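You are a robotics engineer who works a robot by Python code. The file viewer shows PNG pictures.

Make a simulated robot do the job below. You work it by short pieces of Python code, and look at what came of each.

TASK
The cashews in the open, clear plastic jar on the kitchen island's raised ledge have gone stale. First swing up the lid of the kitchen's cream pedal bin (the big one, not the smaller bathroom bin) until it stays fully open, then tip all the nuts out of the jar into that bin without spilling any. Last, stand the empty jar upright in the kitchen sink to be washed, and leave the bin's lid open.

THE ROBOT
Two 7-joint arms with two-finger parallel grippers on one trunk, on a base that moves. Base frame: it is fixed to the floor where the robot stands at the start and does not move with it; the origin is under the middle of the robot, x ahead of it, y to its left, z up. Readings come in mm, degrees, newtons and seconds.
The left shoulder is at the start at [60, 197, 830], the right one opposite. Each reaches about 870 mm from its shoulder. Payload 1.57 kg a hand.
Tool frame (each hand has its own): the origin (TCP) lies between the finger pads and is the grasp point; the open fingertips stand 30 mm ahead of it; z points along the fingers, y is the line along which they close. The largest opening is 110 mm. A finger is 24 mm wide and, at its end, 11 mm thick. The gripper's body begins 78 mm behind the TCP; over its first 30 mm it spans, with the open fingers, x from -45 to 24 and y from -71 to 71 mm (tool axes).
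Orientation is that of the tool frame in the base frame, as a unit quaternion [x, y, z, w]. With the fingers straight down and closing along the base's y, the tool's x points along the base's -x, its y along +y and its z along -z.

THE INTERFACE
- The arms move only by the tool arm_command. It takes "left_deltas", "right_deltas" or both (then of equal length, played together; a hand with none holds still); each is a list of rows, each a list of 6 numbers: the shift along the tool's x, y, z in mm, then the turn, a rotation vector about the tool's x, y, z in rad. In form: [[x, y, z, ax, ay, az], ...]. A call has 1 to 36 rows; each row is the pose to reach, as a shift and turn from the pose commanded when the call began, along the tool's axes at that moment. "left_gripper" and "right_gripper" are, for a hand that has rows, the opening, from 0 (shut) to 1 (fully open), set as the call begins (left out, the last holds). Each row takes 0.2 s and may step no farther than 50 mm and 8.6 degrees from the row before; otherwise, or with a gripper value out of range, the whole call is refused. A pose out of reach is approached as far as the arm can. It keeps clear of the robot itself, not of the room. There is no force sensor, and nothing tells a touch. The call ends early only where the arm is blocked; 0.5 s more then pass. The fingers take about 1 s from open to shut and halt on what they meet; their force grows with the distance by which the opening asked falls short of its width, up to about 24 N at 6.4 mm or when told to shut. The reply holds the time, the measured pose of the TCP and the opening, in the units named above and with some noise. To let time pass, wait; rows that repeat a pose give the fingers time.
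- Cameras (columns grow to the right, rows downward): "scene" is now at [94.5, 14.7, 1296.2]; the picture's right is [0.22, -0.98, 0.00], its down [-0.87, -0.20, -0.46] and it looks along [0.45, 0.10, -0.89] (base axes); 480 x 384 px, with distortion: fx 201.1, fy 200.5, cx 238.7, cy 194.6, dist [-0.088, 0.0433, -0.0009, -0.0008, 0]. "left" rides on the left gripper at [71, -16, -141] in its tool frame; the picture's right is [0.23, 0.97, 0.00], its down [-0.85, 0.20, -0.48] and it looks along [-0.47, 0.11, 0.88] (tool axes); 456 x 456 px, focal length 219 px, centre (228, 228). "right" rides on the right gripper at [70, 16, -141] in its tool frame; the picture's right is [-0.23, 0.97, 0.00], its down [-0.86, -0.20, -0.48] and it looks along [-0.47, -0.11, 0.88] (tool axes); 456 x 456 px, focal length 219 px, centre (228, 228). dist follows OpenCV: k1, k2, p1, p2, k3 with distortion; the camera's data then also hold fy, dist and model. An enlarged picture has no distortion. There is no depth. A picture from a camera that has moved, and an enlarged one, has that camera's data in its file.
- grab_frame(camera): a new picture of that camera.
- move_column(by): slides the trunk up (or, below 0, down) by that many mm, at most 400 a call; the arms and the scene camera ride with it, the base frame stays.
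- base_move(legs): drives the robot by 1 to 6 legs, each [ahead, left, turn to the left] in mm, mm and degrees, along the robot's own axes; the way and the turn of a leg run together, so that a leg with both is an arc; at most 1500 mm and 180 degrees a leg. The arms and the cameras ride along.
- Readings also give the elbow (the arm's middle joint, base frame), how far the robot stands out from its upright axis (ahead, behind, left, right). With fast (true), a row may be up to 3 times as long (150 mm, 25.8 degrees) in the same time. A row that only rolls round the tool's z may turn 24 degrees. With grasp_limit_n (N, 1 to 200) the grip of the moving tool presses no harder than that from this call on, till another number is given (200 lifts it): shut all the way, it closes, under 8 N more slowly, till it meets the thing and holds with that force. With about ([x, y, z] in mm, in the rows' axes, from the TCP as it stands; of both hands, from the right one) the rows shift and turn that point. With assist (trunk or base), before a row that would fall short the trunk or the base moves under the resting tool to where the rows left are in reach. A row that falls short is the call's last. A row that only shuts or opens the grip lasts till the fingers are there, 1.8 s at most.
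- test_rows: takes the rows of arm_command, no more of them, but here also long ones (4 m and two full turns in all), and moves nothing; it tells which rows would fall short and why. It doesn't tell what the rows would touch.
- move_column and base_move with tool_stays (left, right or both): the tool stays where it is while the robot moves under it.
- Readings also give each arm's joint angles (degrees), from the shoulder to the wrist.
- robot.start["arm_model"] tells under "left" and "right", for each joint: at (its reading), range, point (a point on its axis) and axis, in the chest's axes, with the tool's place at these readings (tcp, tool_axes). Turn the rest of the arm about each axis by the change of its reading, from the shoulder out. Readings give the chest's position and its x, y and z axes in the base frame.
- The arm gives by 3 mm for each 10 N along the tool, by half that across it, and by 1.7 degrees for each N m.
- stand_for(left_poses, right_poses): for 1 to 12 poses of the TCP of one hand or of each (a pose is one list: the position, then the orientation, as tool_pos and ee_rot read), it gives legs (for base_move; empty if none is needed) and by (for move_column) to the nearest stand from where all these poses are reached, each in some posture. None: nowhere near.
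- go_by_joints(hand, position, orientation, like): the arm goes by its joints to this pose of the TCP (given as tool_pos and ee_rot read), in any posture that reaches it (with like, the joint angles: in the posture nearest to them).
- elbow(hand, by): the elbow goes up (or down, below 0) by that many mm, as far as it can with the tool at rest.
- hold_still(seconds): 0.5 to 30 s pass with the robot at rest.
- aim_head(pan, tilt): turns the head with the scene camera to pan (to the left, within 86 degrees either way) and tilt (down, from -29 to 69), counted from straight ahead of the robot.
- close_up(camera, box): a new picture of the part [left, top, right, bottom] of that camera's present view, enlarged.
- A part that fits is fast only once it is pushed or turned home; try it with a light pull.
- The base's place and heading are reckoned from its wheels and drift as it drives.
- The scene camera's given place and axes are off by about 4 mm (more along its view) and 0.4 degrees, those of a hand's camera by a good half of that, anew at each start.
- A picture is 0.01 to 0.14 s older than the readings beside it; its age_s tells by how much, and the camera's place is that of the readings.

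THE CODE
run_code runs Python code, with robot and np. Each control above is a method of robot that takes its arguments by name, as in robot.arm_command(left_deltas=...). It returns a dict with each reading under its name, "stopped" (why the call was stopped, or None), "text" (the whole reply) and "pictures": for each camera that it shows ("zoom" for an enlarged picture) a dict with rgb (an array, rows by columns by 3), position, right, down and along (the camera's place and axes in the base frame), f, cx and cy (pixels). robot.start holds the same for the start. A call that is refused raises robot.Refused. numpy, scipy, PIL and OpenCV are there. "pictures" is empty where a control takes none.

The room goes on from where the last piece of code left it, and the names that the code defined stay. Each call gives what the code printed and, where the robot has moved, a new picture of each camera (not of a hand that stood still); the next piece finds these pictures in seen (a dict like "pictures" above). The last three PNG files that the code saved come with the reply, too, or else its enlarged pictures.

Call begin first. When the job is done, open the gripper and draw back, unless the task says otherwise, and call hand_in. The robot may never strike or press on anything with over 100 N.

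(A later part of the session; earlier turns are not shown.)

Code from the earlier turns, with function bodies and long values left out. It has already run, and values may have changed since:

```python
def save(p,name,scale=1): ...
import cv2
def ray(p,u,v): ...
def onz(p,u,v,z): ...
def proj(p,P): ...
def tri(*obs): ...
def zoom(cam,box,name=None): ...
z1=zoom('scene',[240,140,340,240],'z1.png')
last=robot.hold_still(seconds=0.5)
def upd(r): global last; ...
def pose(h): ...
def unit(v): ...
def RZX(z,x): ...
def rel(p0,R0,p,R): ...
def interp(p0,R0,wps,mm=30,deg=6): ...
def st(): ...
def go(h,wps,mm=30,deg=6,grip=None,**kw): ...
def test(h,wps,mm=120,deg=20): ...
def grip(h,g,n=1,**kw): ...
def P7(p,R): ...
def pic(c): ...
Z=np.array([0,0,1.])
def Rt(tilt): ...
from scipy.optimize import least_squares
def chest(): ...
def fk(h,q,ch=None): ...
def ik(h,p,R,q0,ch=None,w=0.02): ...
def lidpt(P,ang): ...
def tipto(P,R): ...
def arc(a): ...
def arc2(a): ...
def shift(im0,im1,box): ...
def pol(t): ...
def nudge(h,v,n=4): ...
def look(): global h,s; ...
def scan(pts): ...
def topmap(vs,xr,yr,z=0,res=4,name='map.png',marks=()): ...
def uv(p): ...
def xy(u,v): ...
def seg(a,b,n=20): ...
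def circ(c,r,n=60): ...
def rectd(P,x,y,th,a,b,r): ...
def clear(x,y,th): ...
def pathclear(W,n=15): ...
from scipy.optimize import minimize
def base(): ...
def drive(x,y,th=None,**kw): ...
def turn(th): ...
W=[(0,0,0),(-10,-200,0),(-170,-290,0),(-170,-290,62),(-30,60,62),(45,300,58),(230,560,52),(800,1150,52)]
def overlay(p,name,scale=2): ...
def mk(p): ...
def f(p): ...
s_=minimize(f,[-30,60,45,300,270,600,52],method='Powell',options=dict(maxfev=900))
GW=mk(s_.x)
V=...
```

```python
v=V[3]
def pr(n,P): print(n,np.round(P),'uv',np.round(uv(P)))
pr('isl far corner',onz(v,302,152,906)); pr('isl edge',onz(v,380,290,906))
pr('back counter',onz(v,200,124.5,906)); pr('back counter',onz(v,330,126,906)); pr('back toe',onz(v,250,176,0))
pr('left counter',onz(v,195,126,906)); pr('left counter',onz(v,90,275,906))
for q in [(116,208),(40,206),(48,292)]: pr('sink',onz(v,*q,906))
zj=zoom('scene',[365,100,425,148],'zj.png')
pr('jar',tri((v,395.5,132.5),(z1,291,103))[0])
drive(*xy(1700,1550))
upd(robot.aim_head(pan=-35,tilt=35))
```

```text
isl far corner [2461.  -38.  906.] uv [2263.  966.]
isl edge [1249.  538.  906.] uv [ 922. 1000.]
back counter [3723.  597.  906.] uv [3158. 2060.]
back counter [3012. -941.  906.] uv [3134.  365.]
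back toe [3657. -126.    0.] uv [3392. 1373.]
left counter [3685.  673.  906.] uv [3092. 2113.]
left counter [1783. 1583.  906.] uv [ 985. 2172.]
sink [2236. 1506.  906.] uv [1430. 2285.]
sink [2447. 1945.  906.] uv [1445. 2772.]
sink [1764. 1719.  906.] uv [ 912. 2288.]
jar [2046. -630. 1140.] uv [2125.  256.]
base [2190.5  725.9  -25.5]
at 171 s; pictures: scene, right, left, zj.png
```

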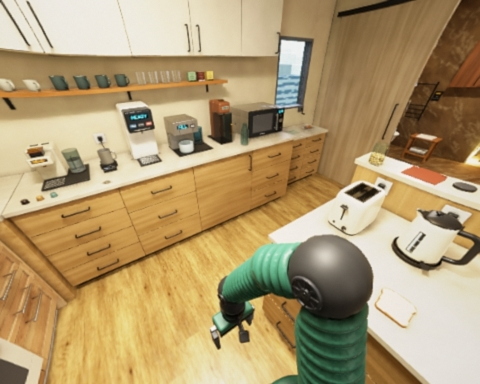

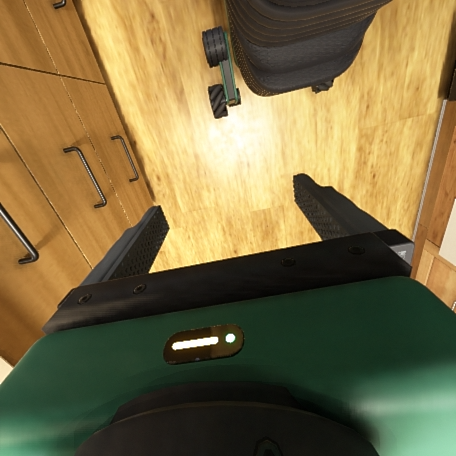

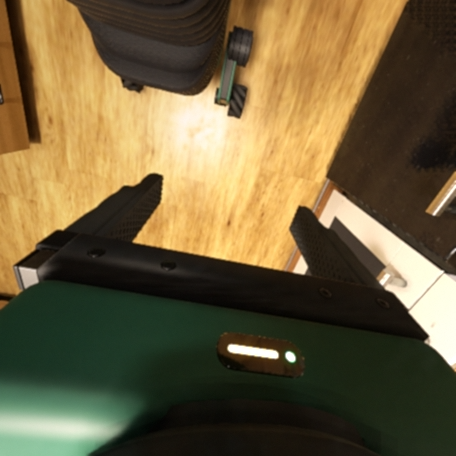

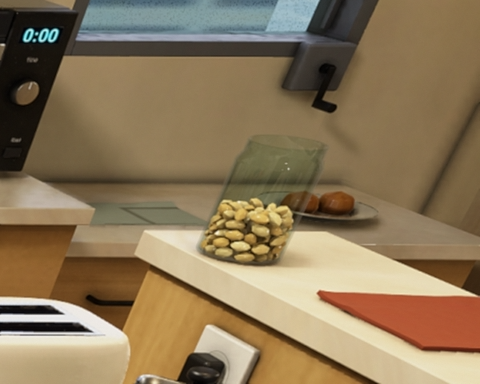

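```python
v2=pic('scene')
zj2=zoom('scene',[350,125,410,173],'zj.png')
print(tri((v2,269,236),(v,302,152)))
drive(*xy(2600,1500),-114)
upd(robot.aim_head(pan=0,tilt=45))
v3=pic('scene'); save(v3,'o.png',2)
```

```text
(array([2475.501,  -51.428,  898.023]), [0.1, 0.1])
base [2986.1  315.  -114.6]
at 181 s; pictures: scene, right, left, zj.png, o.png
```

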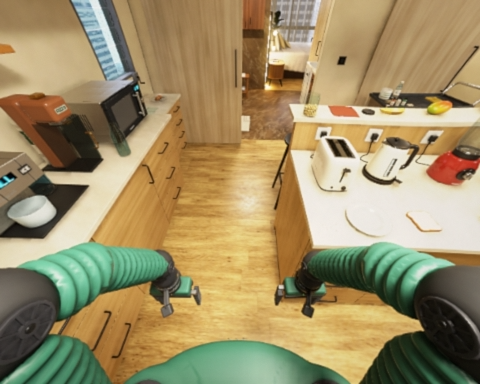

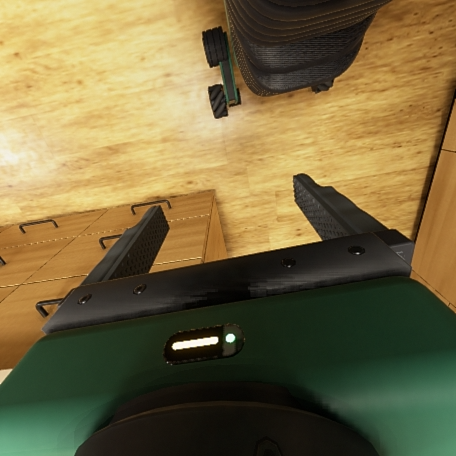

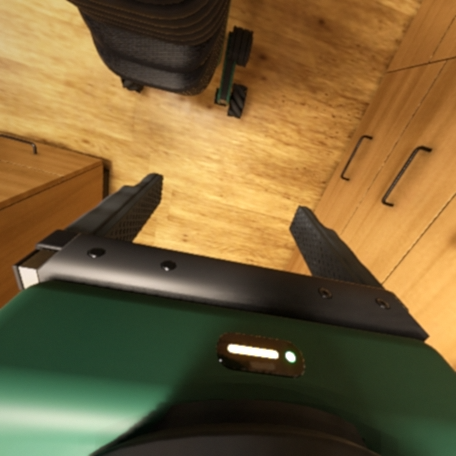

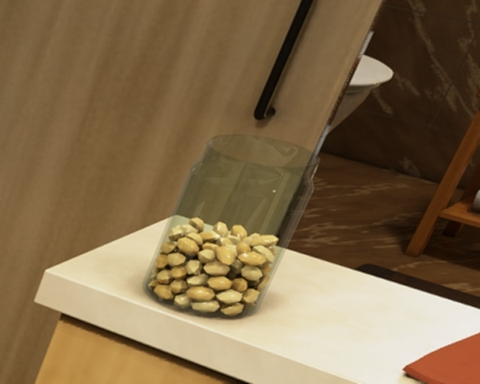

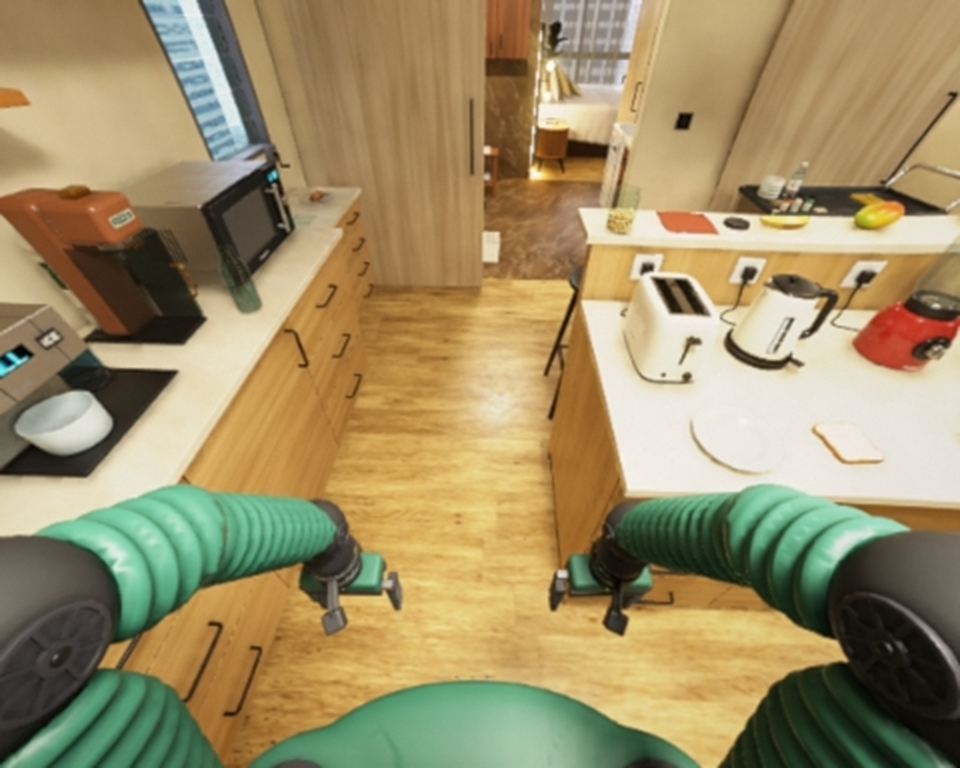

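```python
for q in [(312,246),(291,150)]: pr('isl end',onz(v3,*q,900))
for q in [(92,241),(172,115)]: pr('back counter',onz(v3,*q,900))
zj3=zoom('scene',[280,80,340,128],'zj.png')
X,e=tri((zj2,34+14,270),(v3,294,118.5)); pr('ledge corner',X); print(e)
X,e=tri((zj2,256,152),(v3,315,94)); pr('jar top',X); print(e)
```

```text
isl end [2485.  -49.  900.] uv [2289.  966.]
isl end [2145. -685.  900.] uv [2238.  247.]
back counter [3324. -451.  900.] uv [3220.  940.]
back counter [ 2758. -1583.   900.] uv [3163. -324.]
ledge corner [2184. -670. 1137.] uv [2268.  277.]
[4.6, 4.6]
jar top [2086. -652. 1263.] uv [2171.  253.]
[0.3, 0.3]
at 181 s; pictures: zj.png
```

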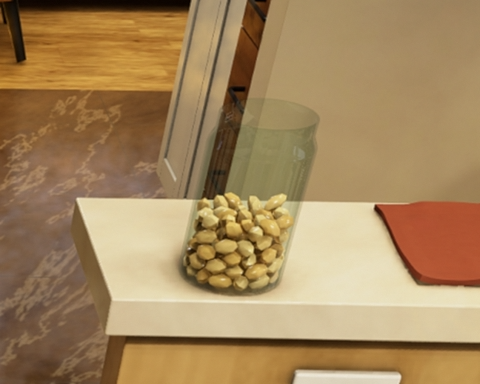

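```python
drive(*(np.array([2904,-250])+np.array([-0.454,-0.891])*-350),-117)
drive(2832,-325)
upd(robot.aim_head(pan=-40,tilt=35))
v4=pic('scene'); save(v4,'o.png',2)
c=proj(v4,[2086,-652,1195])[0]; print(c)
zj4=zoom('scene',[int(c[0]-45),int(c[1]-36),int(c[0]+45),int(c[1]+36)],'zj.png')
```

```text
base [3061.6   66.8 -117. ]
base [2827.3 -320.3 -117.5]
[238.491 186.206]
at 189 s; pictures: scene, right, left, o.png, zj.png
```

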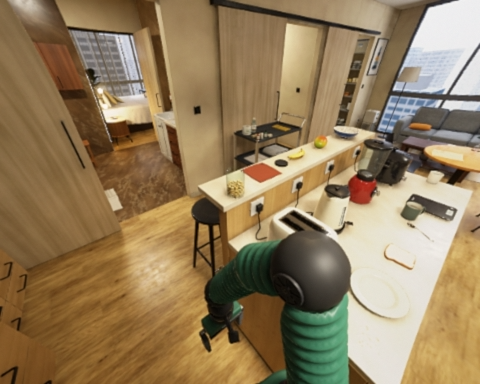

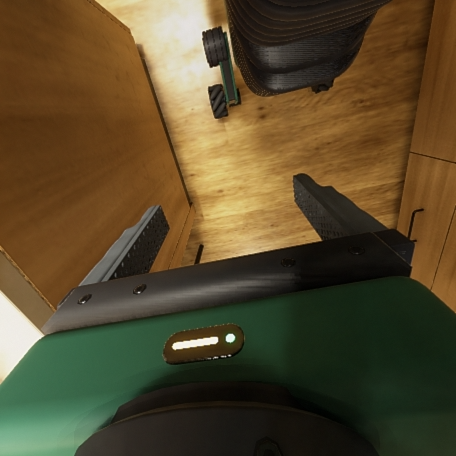

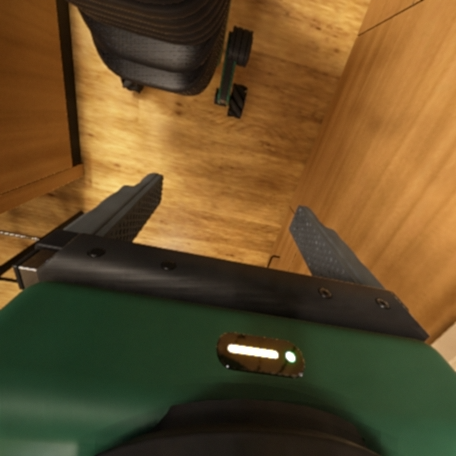

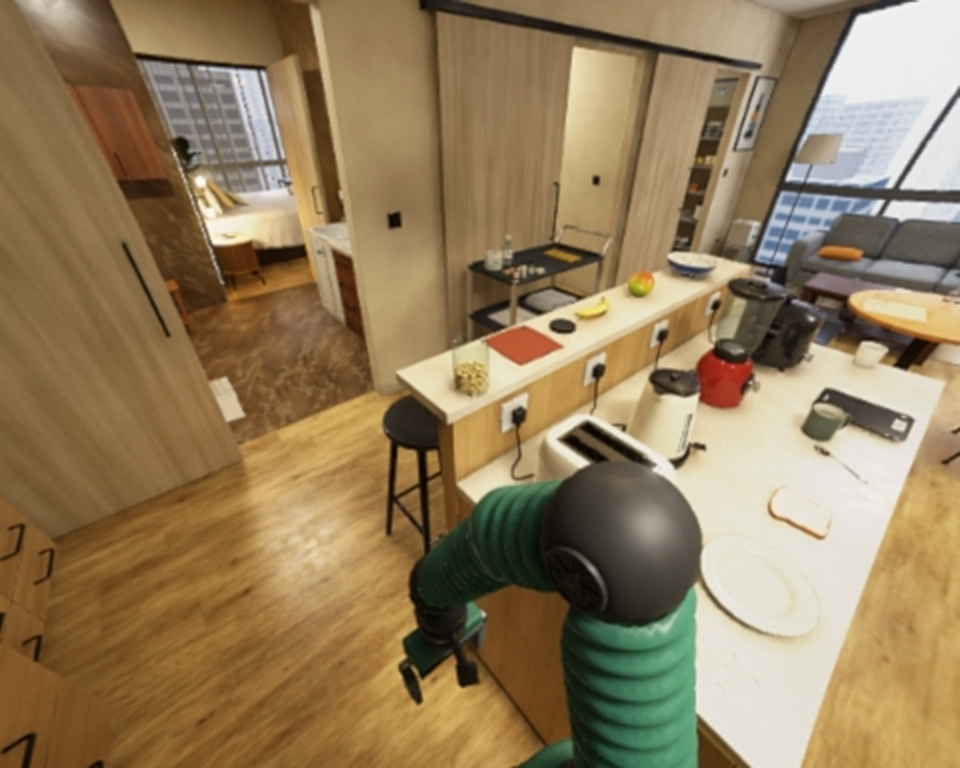

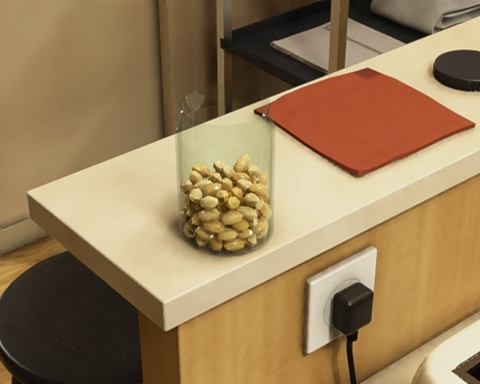

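```python
zl=1132
f0=onz(zj4,226,255,zl); o=zj4['position']; hd=unit((f0-o)*[1,1,0])
w=96/zj4['f']*((f0+hd*41+Z*40-o)@zj4['along']); J=f0+hd*w/2; print('jar',J,'dia',w)
print('ledge',onz(zj4,163,303,zl),onz(zj4,27,192,zl))
def Rg(az,tilt):
    a,t=np.radians(az),np.radians(tilt); return RZX([np.cos(a)*np.cos(t),np.sin(a)*np.cos(t),-np.sin(t)],[0,0,-1])
def rb(a,l,z):
    b=base(); c,s=np.cos(np.radians(b[2])),np.sin(np.radians(b[2])); return np.array([b[0]+a*c-l*s,b[1]+a*s+l*c,z])
def Rb(az,tilt): return Rg(base()[2]+az,tilt) if tilt<89 else RZX([0,0,-1],-Rg(base()[2]+az,0).apply([0,0,1]))
for az in (-160,-170):
  for dz in (0,120):
    c,C=chest(); ch=(c+[0,0,dz],C); q=last['right_joint angles']; R=Rg(az,20); G=J+Z*62; print(az,dz)
    for p,RR in [(rb(380,-190,1150+dz),Rb(0,80)),(rb(480,-250,1300),Rb(-25,45)),(G-R.apply([0,0,130]),R),(G,R),(G+Z*60,R)]:
        q,e=ik('right',p,RR,q,ch); print('  ',np.round(q),round(e,1),np.round(fk('right',q,ch)[2][3]))
```

```text
jar [2050.325 -682.322 1132.   ] dia 79.59956066780497
ledge [2163.182 -685.989 1132.   ] [2067.751 -868.083 1132.   ]
-160 0
   [ 20. -12.  18. 120.   4.  62.  -3.] 0.0 [2655. -268. 1451.]
   [  7. -15.   9. 107. -23.  49.  37.] 0.1 [2655. -246. 1450.]
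   [  18.    9.    4.  110. -103.   29.  115.] 0.0 [2566. -343. 1442.]
   [  22.   31.    2.   86. -106.   22.  114.] 0.0 [2478. -406. 1388.]
   [ 27.  28.  10.  80. -85.  24.  89.] 0.0 [2482. -389. 1398.]
-160 120
   [ 20. -12.  18. 120.   4.  62.  -3.] 0.0 [2655. -268. 1571.]
   [ 36. -15.  35. 127. -23.  26.  43.] 0.0 [2680. -277. 1568.]
   [  48.   27.   41.  119. -131.   49.  135.] 0.0 [2470. -345. 1525.]
   [  44.   47.   34.   92. -136.   42.  127.] 0.0 [2394. -379. 1449.]
   [  44.   41.   34.   90. -125.   38.  118.] 0.0 [2416. -371. 1477.]
-170 0
   [ 20. -12.  18. 120.   4.  62.  -3.] 0.0 [2655. -268. 1451.]
   [  7. -15.   9. 107. -23.  49.  37.] 0.1 [2655. -246. 1450.]
   [  6.  16.  -1. 101. -89.  42. 108.] 0.0 [2559. -380. 1430.]
   [ 15.  35.  -3.  80. -90.  32. 105.] 0.0 [2484. -434. 1375.]
   [ 18.  32.   2.  74. -78.  35.  89.] 0.0 [2486. -419. 1386.]
-170 120
   [ 20. -12.  18. 120.   4.  62.  -3.] 0.0 [2655. -268. 1571.]
   [ 36. -15.  35. 127. -23.  26.  43.] 0.0 [2680. -277. 1568.]
   [  27.   29.   25.  110. -113.   55.  132.] 0.0 [2488. -397. 1517.]
   [  30.   47.   20.   86. -119.   46.  126.] 0.0 [2419. -426. 1448.]
   [  31.   41.   22.   84. -111.   44.  116.] 0.0 [2435. -412. 1473.]
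at 189 s; pictures: none, as the robot has not moved
```

```python
RG=Rg(-165,20); G=J+Z*62
wp=[(rb(380,-190,1150),Rb(0,80)),(rb(480,-250,1300),Rb(-25,45)),(G-RG.apply([0,0,140]),RG)]
test('right',wp+[(G,RG)])
go('right',wp,mm=35,grip=1.0); st()
e1=pic('right'); save(e1,'o.png',2)
zj5=zoom('scene',[193,150,283,222],'zj.png')
```

```text
9 rows: every row is in reach
right at [2178.1 -646.4 1240.3] err 2.6 mm 0.2 deg w 110.1
t 194.5; left_tool_pos [2844.0, -698.5, 940.1]; left_ee_rot [0.855, 0.519, 0.001, 0.0]; left_gripper_width 109.9; left_joint angles [17.0, 10.9, 19.8, 141.4, -8.2, 28.6, 9.5]; left_elbow [2949.0, -550.9, 1438.0]
right_tool_pos [2178.1, -646.4, 1240.3]; right_ee_rot [0.811, 0.107, -0.57, 0.076]; right_gripper_width 110.1; right_joint angles [52.6, 14.3, 49.8, 108.4, -100.4, 45.7, 109.2]; right_elbow [2530.5, -324.4, 1436.3]
robot x, y, heading [2827.2, -320.4, -117.5]; stands out [659.0, 329.0, 294.0, 494.0]; chest position [2825.6, -320.0, 1140.3];
at 194 s; pictures: scene, right, o.png, zj.png
```

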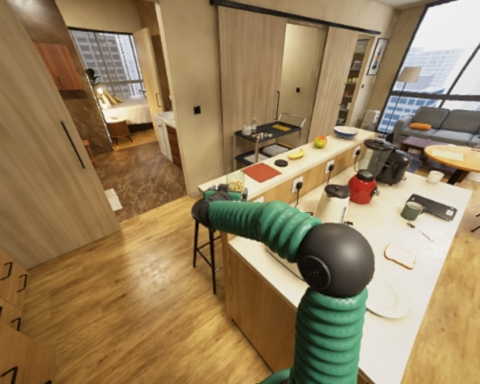

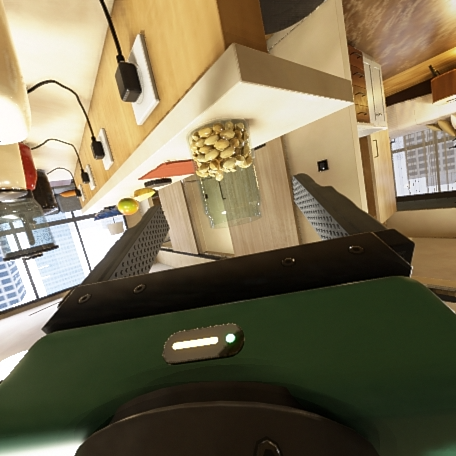

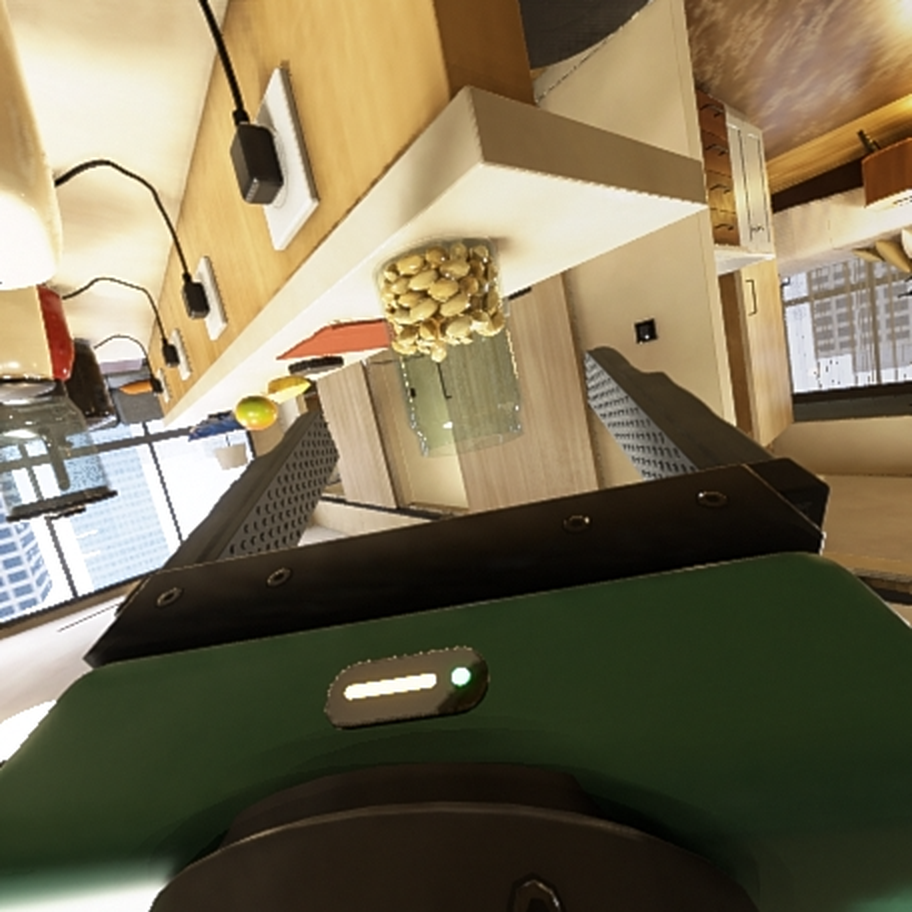

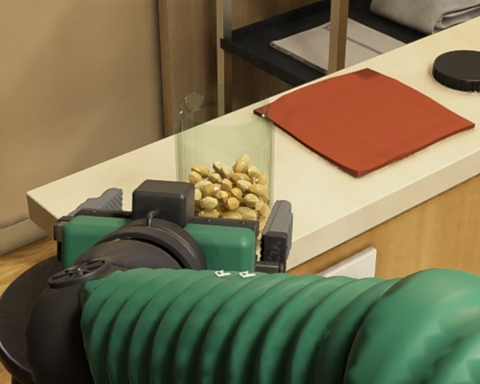

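```python
e2=zoom('right',[160,105,295,240])
print('ledge corner',tri((e1,241,81),(zj4,163,303)),tri((e1,353,102),(zj4,27,192)))
def drawcyl(p,J,r,h,name,scale=2):
    im=cv2.resize(p['rgb'],None,fx=scale,fy=scale,interpolation=cv2.INTER_CUBIC)
    for z in (0,h):
        for u_,v_ in proj(p,np.c_[circ(J[:2],r,40),np.full(40,J[2]+z)]): cv2.circle(im,(int((u_+.5)*scale),int((v_+.5)*scale)),2,(255,0,0),-1)
    save(im,name)
drawcyl(e2,J,40,131,'o.png')
```

```text
ledge corner (array([2183.02 , -675.623, 1149.976]), [0.3, 0.3]) (array([2073.296, -859.603, 1139.113]), [3.7, 3.7])
at 194 s; pictures: o.png
```

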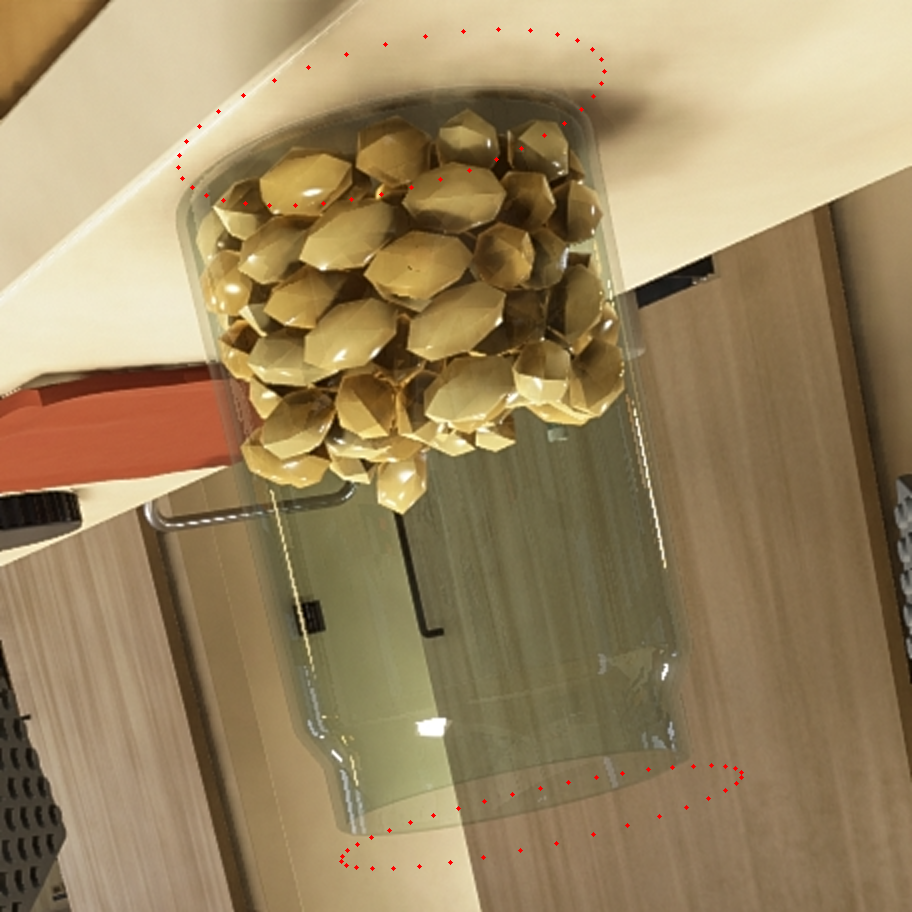

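```python
X,e=tri((e2,195,51),(zj4,226,255)); print(X,e)
def tang(p,u,v,c): # horizontal distance from axis c to the ray
    o,dd=ray(p,u,v); n=unit([-dd[1],dd[0]]); return abs((c-o[:2])@n)
sil=[(e2,90,112),(e2,147,362),(e2,298,68),(e2,344,325),(zj4,177,140),(zj4,180,225),(zj4,275,140),(zj4,273,215)]
def f(x):
    c=x[:2];r=x[2];z=x[3]
    return [tang(p,u,v,c)-r for p,u,v in sil]+[np.linalg.norm(onz(p,u,v,z)[:2]-c)-(r-2) for p,u,v in [(e2,195,51),(zj4,226,255)]]
s_=least_squares(f,[2060,-680,39,1145]); print(s_.x,s_.fun)
J=np.array([s_.x[0],s_.x[1],s_.x[3]]); rj=s_.x[2]
for q in [(170,413),(344,378)]:
    o,dd=ray(e2,*q); t=((J-o)[:2]@dd[:2])/(dd[:2]@dd[:2]); print('rim',o+t*dd-J)
drawcyl(e2,J,rj,120,'o.png')
```

```text
[2093.019 -668.794 1139.372] [5.8, 5.8]
[2069.106 -674.061   37.375 1145.325] [-2.53  -1.767  0.633 -0.946 -0.174  0.184  1.881  1.504 -1.007  2.223]
rim [ -2.343  31.687 108.966]
rim [ 10.11 -31.19 110.01]
at 194 s; pictures: o.png
```

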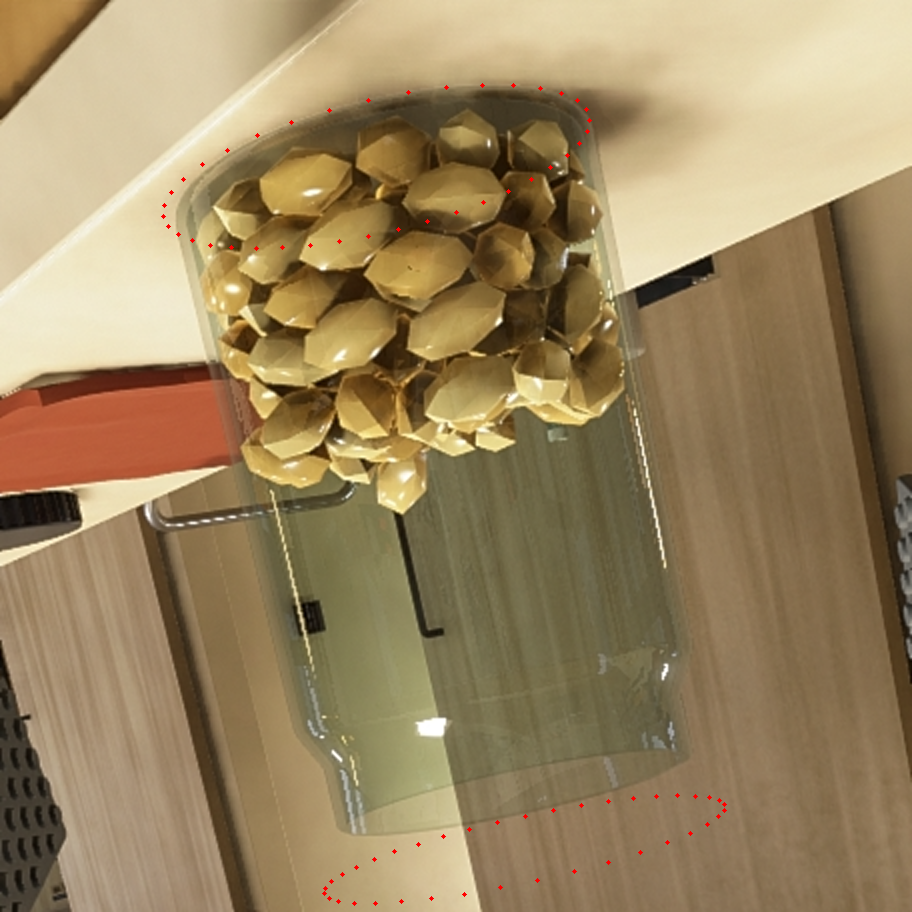

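```python
G=J+Z*56
go('right',[(G-RG.apply([0,0,100]),RG),(G-RG.apply([0,0,55]),RG)],mm=15)
e3=zoom('right',[135,85,325,275])
drawcyl(e3,J,rj,110,'o.png')
```

```text
right at [2118.4 -660.4 1221.2] err 1.3 mm 0.2 deg w 110.1
at 197 s; pictures: scene, right, o.png
```

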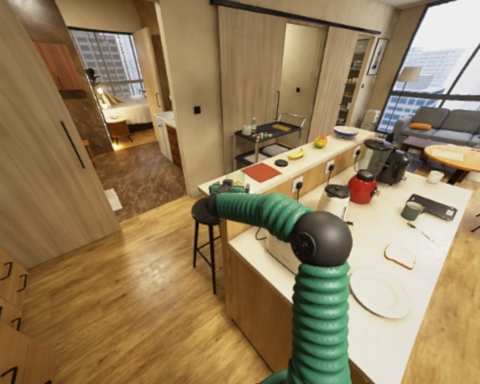

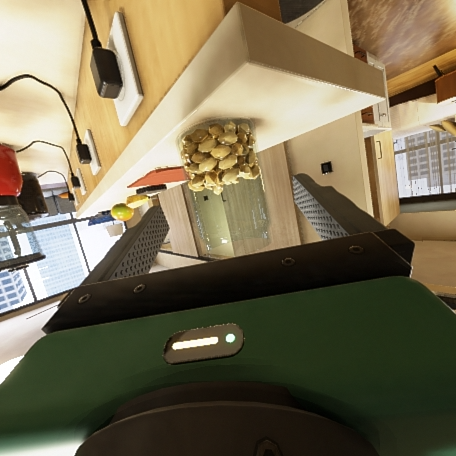

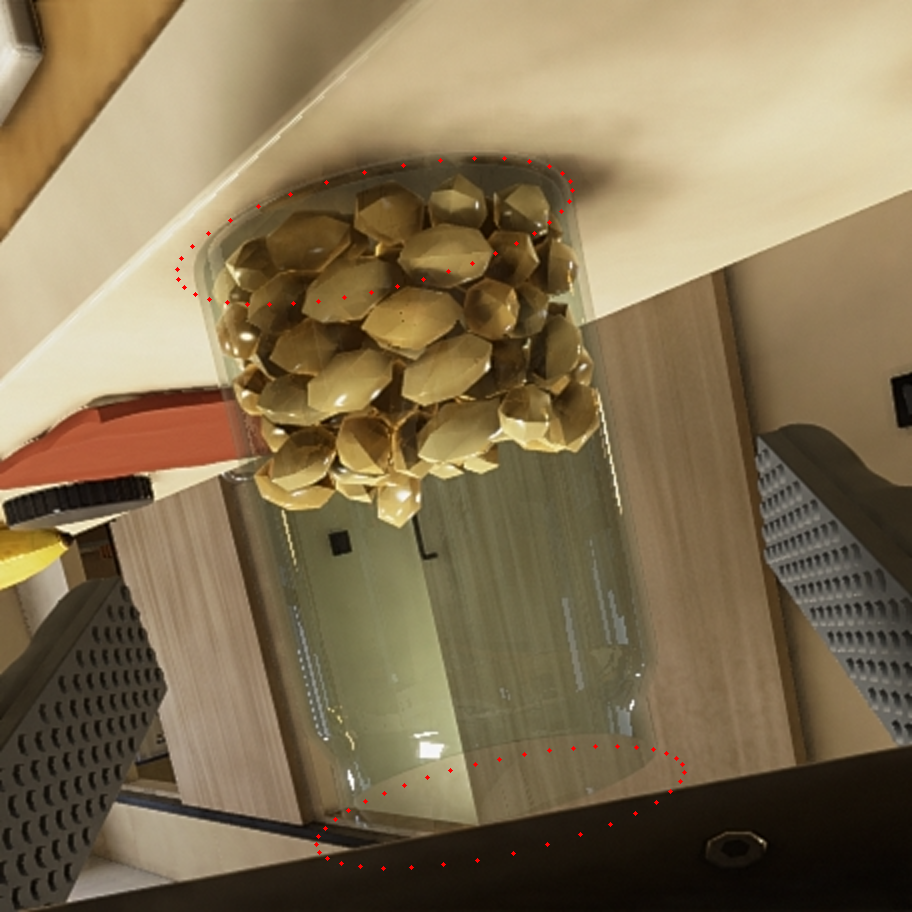

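```python
sil=[(e2,90,112),(e2,147,362),(e2,298,68),(e2,344,325),(e3,99,140),(e3,153,360),(e3,289,100),(e3,327,325)]
def f(x):
    c=x[:2];r=x[2];z=x[3]
    return [tang(p,u,v,c)-r for p,u,v in sil]+[np.linalg.norm(onz(p,u,v,z)[:2]-c)-(r-2) for p,u,v in [(e2,195,51),(e3,190,81)]]+[0.02*(c[0]-2069)]
s_=least_squares(f,[2060,-680,39,1145]); print(s_.x,s_.fun)
J2=np.array([s_.x[0],s_.x[1],s_.x[3]]); print(RG.inv().apply(J2-J))
```

```text
[2076.56  -674.015   34.701 1146.311] [ 0.562  1.304  0.913 -0.624 -0.839 -1.119  0.774 -1.067 -2.771  2.867
  0.151]
[ 1.54   1.885 -7.115]
at 197 s; pictures: none, as the robot has not moved
```

```python
J=(J+J2)/2+RG.apply([0,1,0]); G=J+Z*56
go('right',[(G,RG)],mm=12)
grip('right',0.0,n=3,grasp_limit_n=18)
upd(robot.hold_still(seconds=0.8)); print(last['right_gripper_width'],pose('right')[0])
e4=zoom('right',[115,65,345,295],'o.png')
```

```text
right at [2074.  -675.7 1201.6] err 1.2 mm 0.2 deg w 110.1
width 79.5
79.5 [2074.4 -675.9 1201.4]
at 201 s; pictures: scene, right, o.png
```

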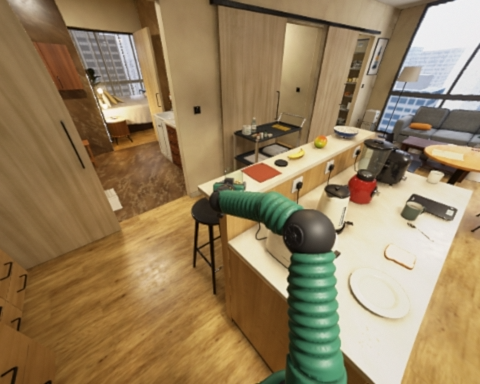

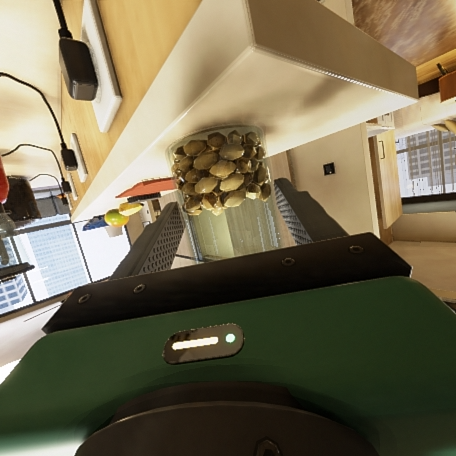

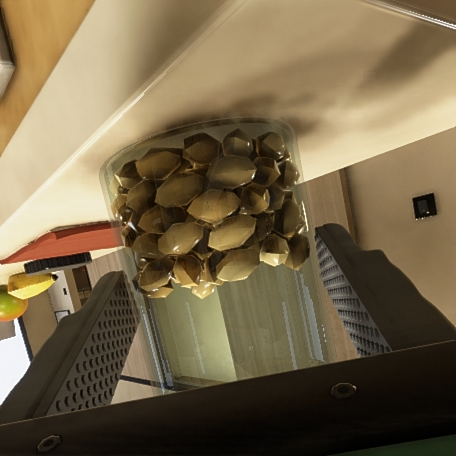

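```python
sil4=[(e4,102,175),(e4,163,385),(e4,296,140),(e4,328,355)]
for r_ in (40,41):
    s_=least_squares(lambda x:[tang(p,u,v,x)-r_ for p,u,v in sil4],J[:2]); p,R=pose('right')
    zb=least_squares(lambda z:[np.linalg.norm(onz(e4,195,125,z[0])[:2]-s_.x)-(r_-2)],[1143]).x[0]
    print(s_.x,s_.fun,zb,R.inv().apply(np.r_[s_.x,p[2]]-p))
    s2_=least_squares(lambda x:[tang(p,u,v,x)-r_ for p,u,v in sil],J[:2]); print('earlier',s2_.x,s2_.fun)
```

```text
[2034.779 -687.505] [ 1.711 -1.869  1.675 -1.833] 1134.966935628185 [-14.083   1.125  38.793]
earlier [2042.399 -680.583] [-0.31   0.53   0.573 -1.168  0.023 -0.307  1.35  -0.812]
[2029.934 -688.35 ] [ 1.754 -1.915  1.717 -1.878] 1133.7935892926923 [-15.756   0.707  43.399]
earlier [2036.049 -681.802] [-0.489  0.37   0.496 -1.282  0.166 -0.172  1.443 -0.778]
at 201 s; pictures: none, as the robot has not moved
```

```python
g1=zoom('right',[245,160,325,250]); g2=zoom('right',[145,185,225,275]); g3=zoom('scene',[205,160,265,208])
save(np.hstack([g2['rgb'],g1['rgb']]),'o.png',1.5); save(g3,'o2.png',2)
```

```text
at 201 s; pictures: o.png, o2.png
```

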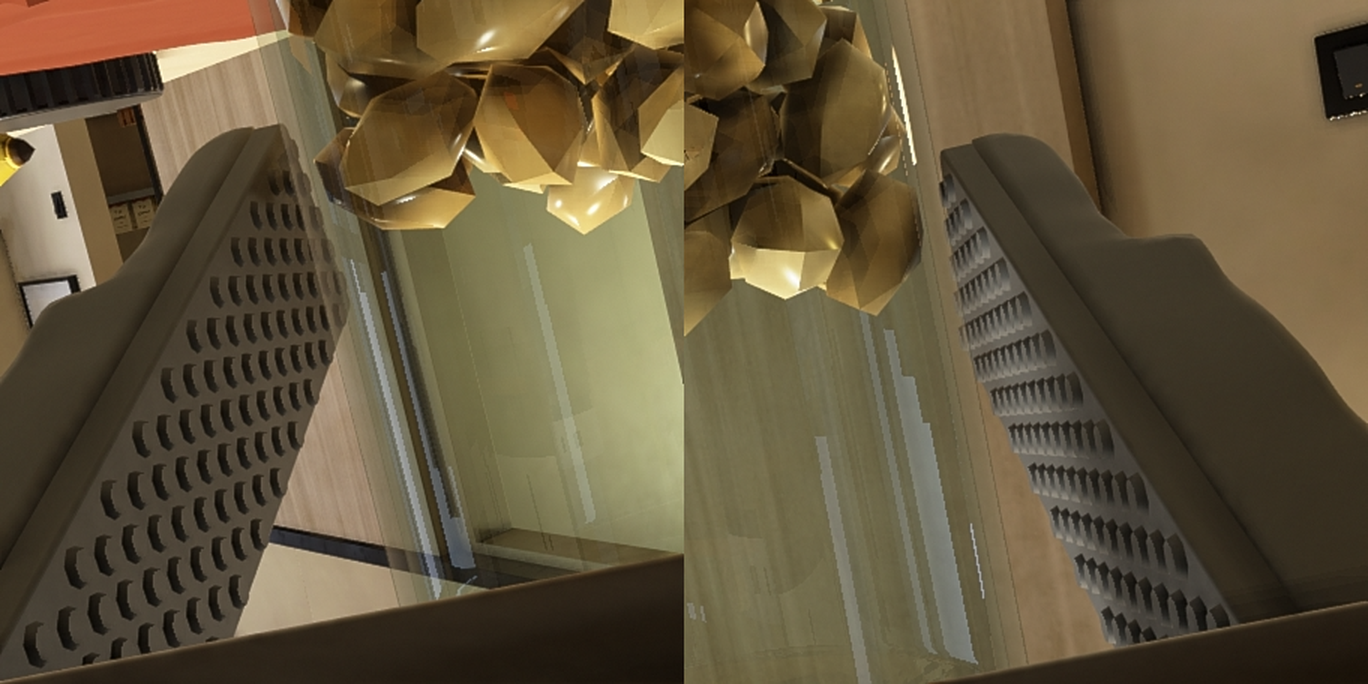

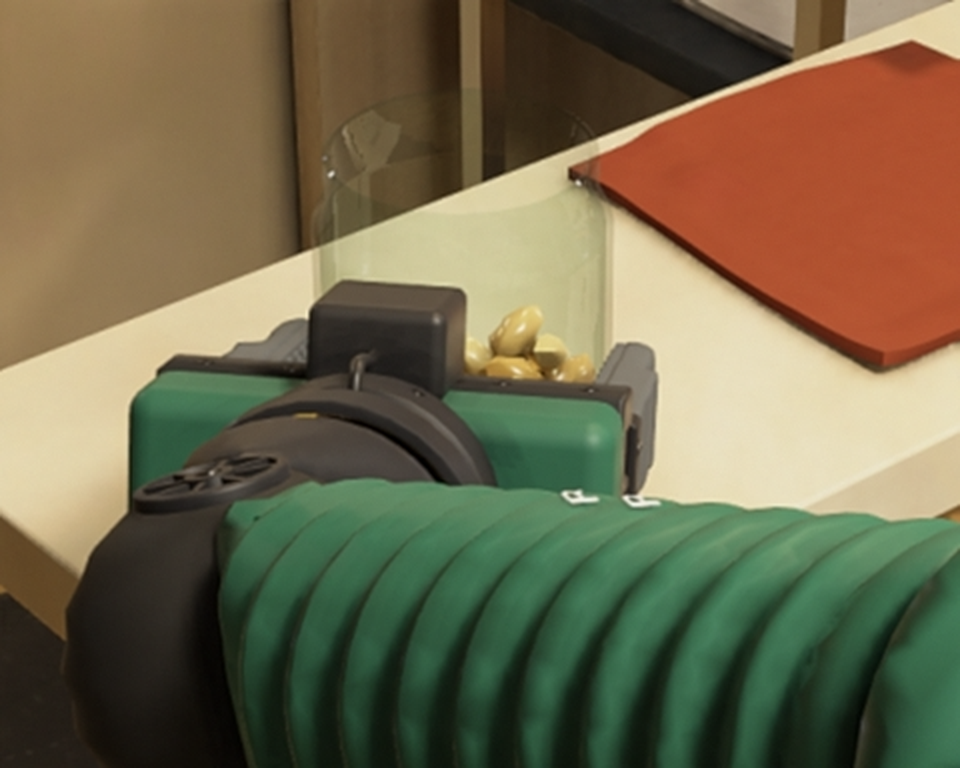

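```python
sil5=[(g2,250/1.5,10/1.5),(g2,400/1.5,605/1.5),(g1,(903-684)/1.5,10/1.5),(g1,(1030-684)/1.5,650/1.5)]
for r_ in (40,41,42):
    s_=least_squares(lambda x:[tang(p,u,v,x)-r_ for p,u,v in sil5],J[:2]); p,R=pose('right')
    zb=least_squares(lambda z:[np.linalg.norm(onz(e4,195,125,z[0])[:2]-s_.x)-(r_-2)],[1143]).x[0]
    print(r_,s_.x,s_.fun,zb,R.inv().apply(np.r_[s_.x,p[2]]-p))
    if r_==41: Jn=np.r_[s_.x,zb]
grip('right',1.0,n=3)
print(Jn)
go('right',[(Jn+Z*60,RG)],mm=10)
e5=zoom('right',[105,55,355,305],'o.png')
```

```text
40 [2046.076 -684.862] [ 0.01  -0.014 -0.365  0.362] 1138.4279265287048 [-10.126   1.448  27.892]
41 [2041.512 -685.641] [ 0.011 -0.014 -0.375  0.371] 1137.3411154264697 [-11.699   1.039  32.226]
42 [2036.949 -686.42 ] [ 0.011 -0.015 -0.384  0.38 ] 1136.2543042717332 [-13.273   0.629  36.56 ]
width 109.6
[2041.512 -685.641 1137.341]
right at [2041.3 -685.9 1196.8] err 0.6 mm 0.4 deg w 109.6
at 203 s; pictures: scene, right, o.png
```

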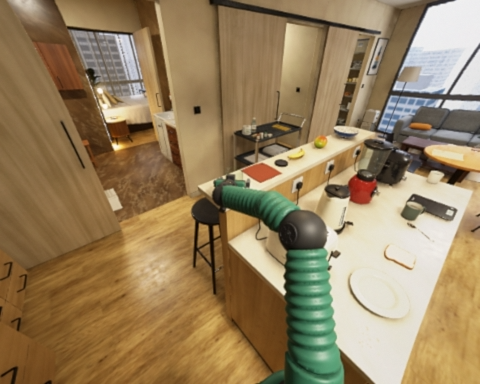

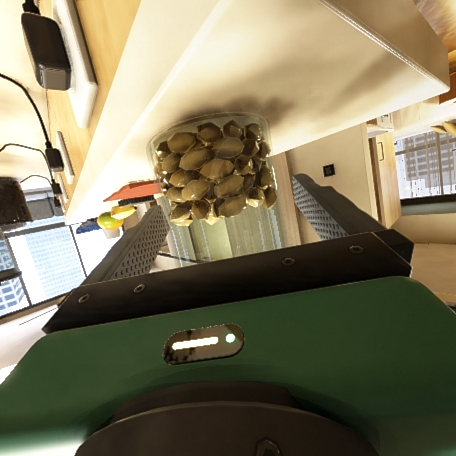

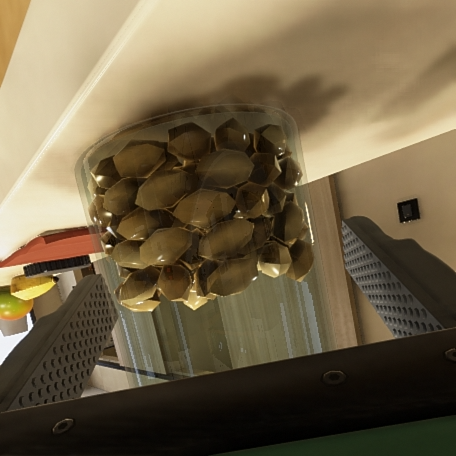

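```python
grip('right',0.0,n=3,grasp_limit_n=20)
upd(robot.hold_still(seconds=0.5)); print(last['right_gripper_width'])
e5=zoom('right',[105,55,355,305])
pG,RGm=pose('right')
nudge('right',Z*50,n=6)
e6=zoom('right',[105,55,355,305])
print('shift in hand',shift(e5['rgb'],e6['rgb'],(120,150,290,290)))
save(np.hstack([e5['rgb'],e6['rgb']]),'o.png',1.5)
```

```text
width 79.3
79.3
moved [ 1.   0.1 53.3] to [2042.5 -685.6 1250. ] w 79.3
shift in hand (0, 0, 0.88)
at 207 s; pictures: scene, right, o.png
```

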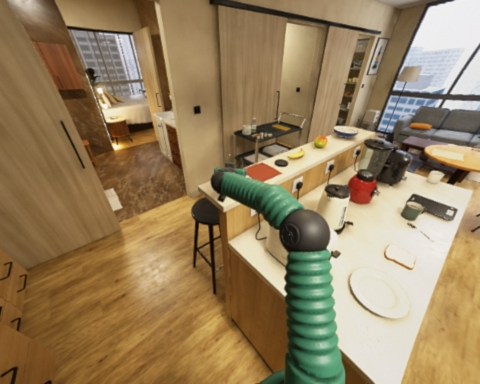

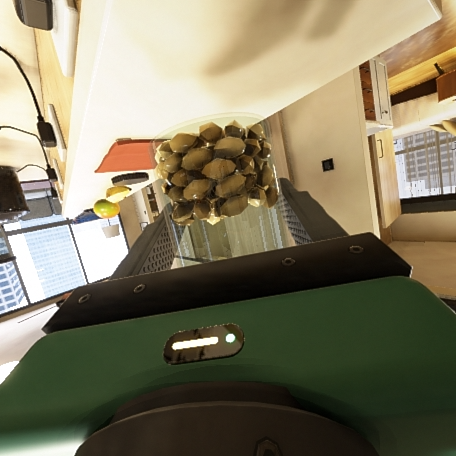

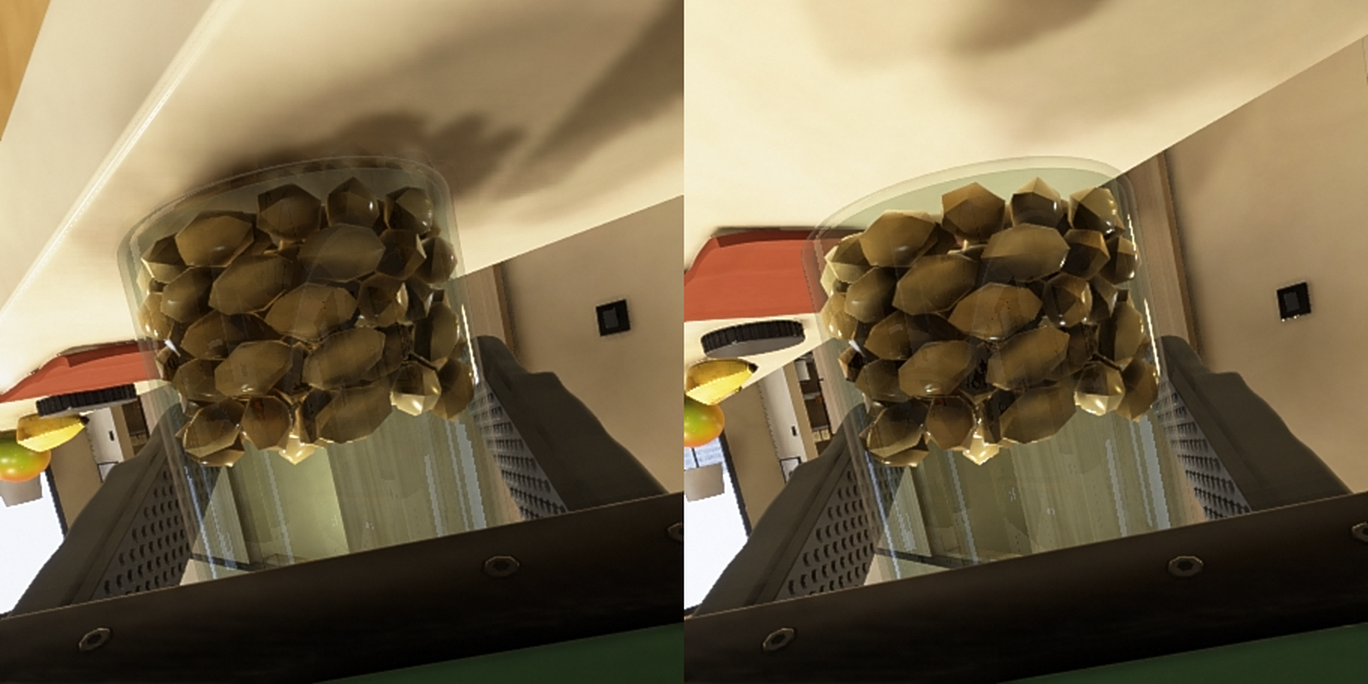

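```python
axis_t=RGm.inv().apply([0,0,1.]); print(axis_t)
def sim(h,wps,ch=None,q=None,mm=60,deg=12,p0=None,R0=None):
    if p0 is None: p0,R0=pose(h)
    q=last[h+'_joint angles'] if q is None else q
    for p,R in interp(p0,R0,wps,mm,deg):
        q,e=ik(h,p,R,q,ch); print('  ',np.round(q),round(e,1),np.round(fk(h,q,ch)[2][3]))
    return q
wp=[(rb(620,-330,1270),Rb(-25,20)),(rb(560,-150,1230),Rb(10,20)),(rb(490,-10,1200),Rb(40,20))]
sim('right',wp); test('right',wp,mm=45,deg=8)
```

```text
[-0.937  0.002 -0.349]
   [  48.   29.   45.   87. -100.   39.   93.] 0.0 [2461. -349. 1401.]
   [  51.   21.   48.   97. -101.   34.   97.] 0.0 [2494. -336. 1422.]
   [  53.   14.   50.  104. -101.   29.  101.] 0.0 [2531. -326. 1437.]
   [  54.    6.   51.  110. -101.   23.  105.] 0.0 [2572. -319. 1448.]
   [  54.   -1.   50.  117. -120.   13.  125.] 0.0 [2607. -313. 1452.]
   [  33.   -4.   30.  123. -161.   10.  165.] 0.1 [2624. -302. 1454.]
   [ -45.   -8.  -42.  127. -161.   12.  157.] 0.2 [2594. -272. 1453.]
   [ -67.  -15.  -58.  131. -161.   14.  150.] 0.1 [2559. -254. 1446.]
   [ -67.  -15.  -52.  132. -161.   12.  149.] 20.8 [2563. -255. 1447.]
   [ -73.  -15.  -51.  133. -161.   11.  148.] 38.8 [2561. -261. 1447.]
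   [ -82.  -15.  -53.  133. -161.   10.  146.] 54.3 [2557. -271. 1447.]
14 rows: every row is in reach
at 207 s; pictures: scene
```

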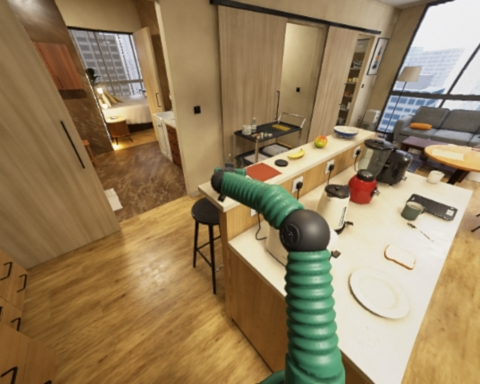

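```python
wp1=[(rb(660,-450,1340),Rb(-35,25)),(rb(640,-200,1340),Rb(0,25))]
wp2=[(rb(620,-200,1080),Rb(0,20))]
wp3=[(rb(520,-60,1060),Rb(30,20))]
sim('right',wp1+wp2+wp3); test('right',wp1+wp2+wp3,mm=45,deg=8)
go('right',wp1,mm=25,deg=4); st()
```

```text
[ 49.  32.  47.  77. -91.  41.  79.] 0.0 [2448. -352. 1391.]
   [ 53.  28.  53.  78. -82.  41.  70.] 0.0 [2463. -339. 1404.]
   [ 57.  26.  59.  77. -73.  42.  59.] 0.0 [2474. -328. 1413.]
   [ 61.  21.  64.  83. -69.  36.  57.] 0.0 [2495. -317. 1425.]
   [ 66.  18.  70.  88. -64.  32.  54.] 0.0 [2513. -309. 1433.]
   [ 71.  16.  78.  92. -60.  29.  50.] 0.0 [2523. -303. 1437.]
   [ 75.  17.  86.  94. -58.  27.  46.] 0.0 [2526. -297. 1438.]
   [ 76.  18.  91.  96. -57.  26.  43.] 0.0 [2521. -296. 1437.]
   [ 73.   9.  80. 106. -62.  11.  55.] 0.0 [2559. -307. 1447.]
   [  73.   27.   89.  114. -112.   26.   93.] 0.0 [2477. -292. 1418.]
   [  69.   38.   87.  121. -130.   36.  104.] 0.0 [2427. -296. 1385.]
   [  65.   47.   83.  126. -144.   45.  109.] 0.0 [2389. -308. 1348.]
   [  62.   56.   76.  129. -156.   53.  113.] 0.0 [2360. -321. 1307.]
   [  64.   59.   79.  135. -161.   49.  111.] 0.0 [2353. -310. 1297.]
   [  66.   69.   84.  140. -161.   48.   99.] 0.0 [2329. -299. 1248.]
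   [  66.   75.   85.  143. -161.   45.   91.] 0.0 [2321. -303. 1219.]
19 rows: every row is in reach
right at [2354.5 -794.9 1334.9] err 5.2 mm 0.1 deg w 79.3
t 211.5; left_tool_pos [2843.7, -699.3, 939.9]; left_ee_rot [0.855, 0.519, 0.002, 0.0]; left_gripper_width 109.9; left_joint angles [17.0, 10.9, 19.8, 141.4, -8.1, 28.6, 9.4]; left_elbow [2949.0, -550.9, 1438.0]
right_tool_pos [2354.5, -794.9, 1334.9]; right_ee_rot [0.721, 0.438, -0.46, 0.278]; right_gripper_width 79.3; right_joint angles [76.4, 16.3, 90.2, 96.2, -52.7, 24.1, 40.5]; right_elbow [2534.8, -294.4, 1439.3]
robot x, y, heading [2827.3, -320.4, -117.5]; stands out [673.0, 329.0, 294.0, 339.0]; chest position [2825.8, -320.3, 1139.6];
at 212 s; pictures: scene, right
```

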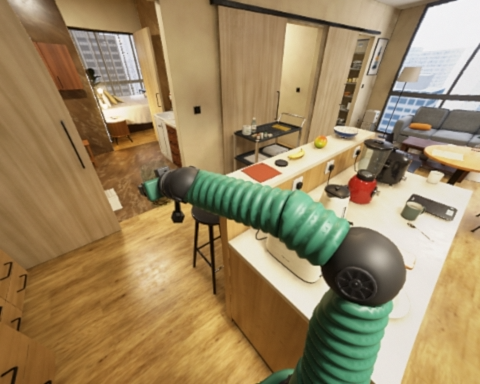

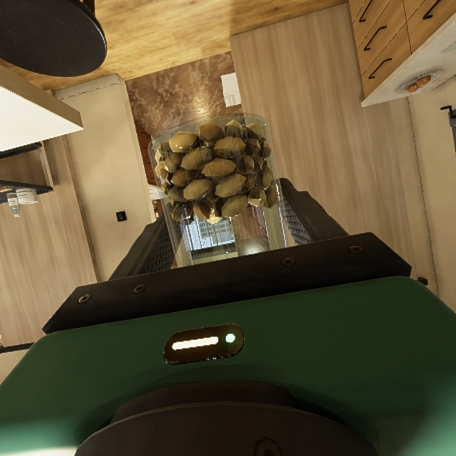

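```python
r=upd(robot.elbow(hand='right',by=40)); print(r['text'][:200]); st()
sim('right',wp2+wp3)
```

```text
t: 212.2
left_tool_pos: [2844.9, -698.5, 938.7]
left_ee_rot: [0.855, 0.519, 0.001, 0.0]
left_gripper_width: 109.9
left_joint angles: [17.0, 10.9, 19.8, 141.4, -8.1, 28.6, 9.4]
left_elbow: [2949.0, -55
t 212.2; left_tool_pos [2844.9, -698.5, 938.7]; left_ee_rot [0.855, 0.519, 0.001, 0.0]; left_gripper_width 109.9; left_joint angles [17.0, 10.9, 19.8, 141.4, -8.1, 28.6, 9.4]; left_elbow [2949.0, -550.9, 1438.0]
right_tool_pos [2355.9, -796.5, 1337.1]; right_ee_rot [0.721, 0.438, -0.46, 0.278]; right_gripper_width 79.3; right_joint angles [75.8, 12.6, 86.4, 96.1, -43.7, 21.5, 34.2]; right_elbow [2546.2, -303.0, 1444.2]
robot x, y, heading [2827.3, -320.4, -117.5]; stands out [673.0, 329.0, 294.0, 318.0]; chest position [2826.2, -320.4, 1139.3]; 
   [ 66.   7.  70. 106. -53.   9.  48.] 0.0 [2572. -312. 1447.]
   [  72.   26.   88.  114. -112.   25.   94.] 0.0 [2480. -293. 1418.]
   [  69.   38.   87.  121. -130.   36.  104.] 0.0 [2430. -297. 1385.]
   [  65.   47.   82.  126. -144.   45.  110.] 0.0 [2392. -308. 1349.]
   [  62.   56.   76.  129. -156.   52.  113.] 0.0 [2363. -321. 1308.]
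   [  64.   58.   79.  135. -161.   49.  112.] 0.0 [2356. -309. 1299.]
   [  66.   68.   84.  140. -161.   48.   99.] 0.0 [2332. -299. 1250.]
   [  66.   74.   85.  143. -161.   44.   92.] 0.0 [2323. -302. 1221.]
at 212 s; pictures: scene
```

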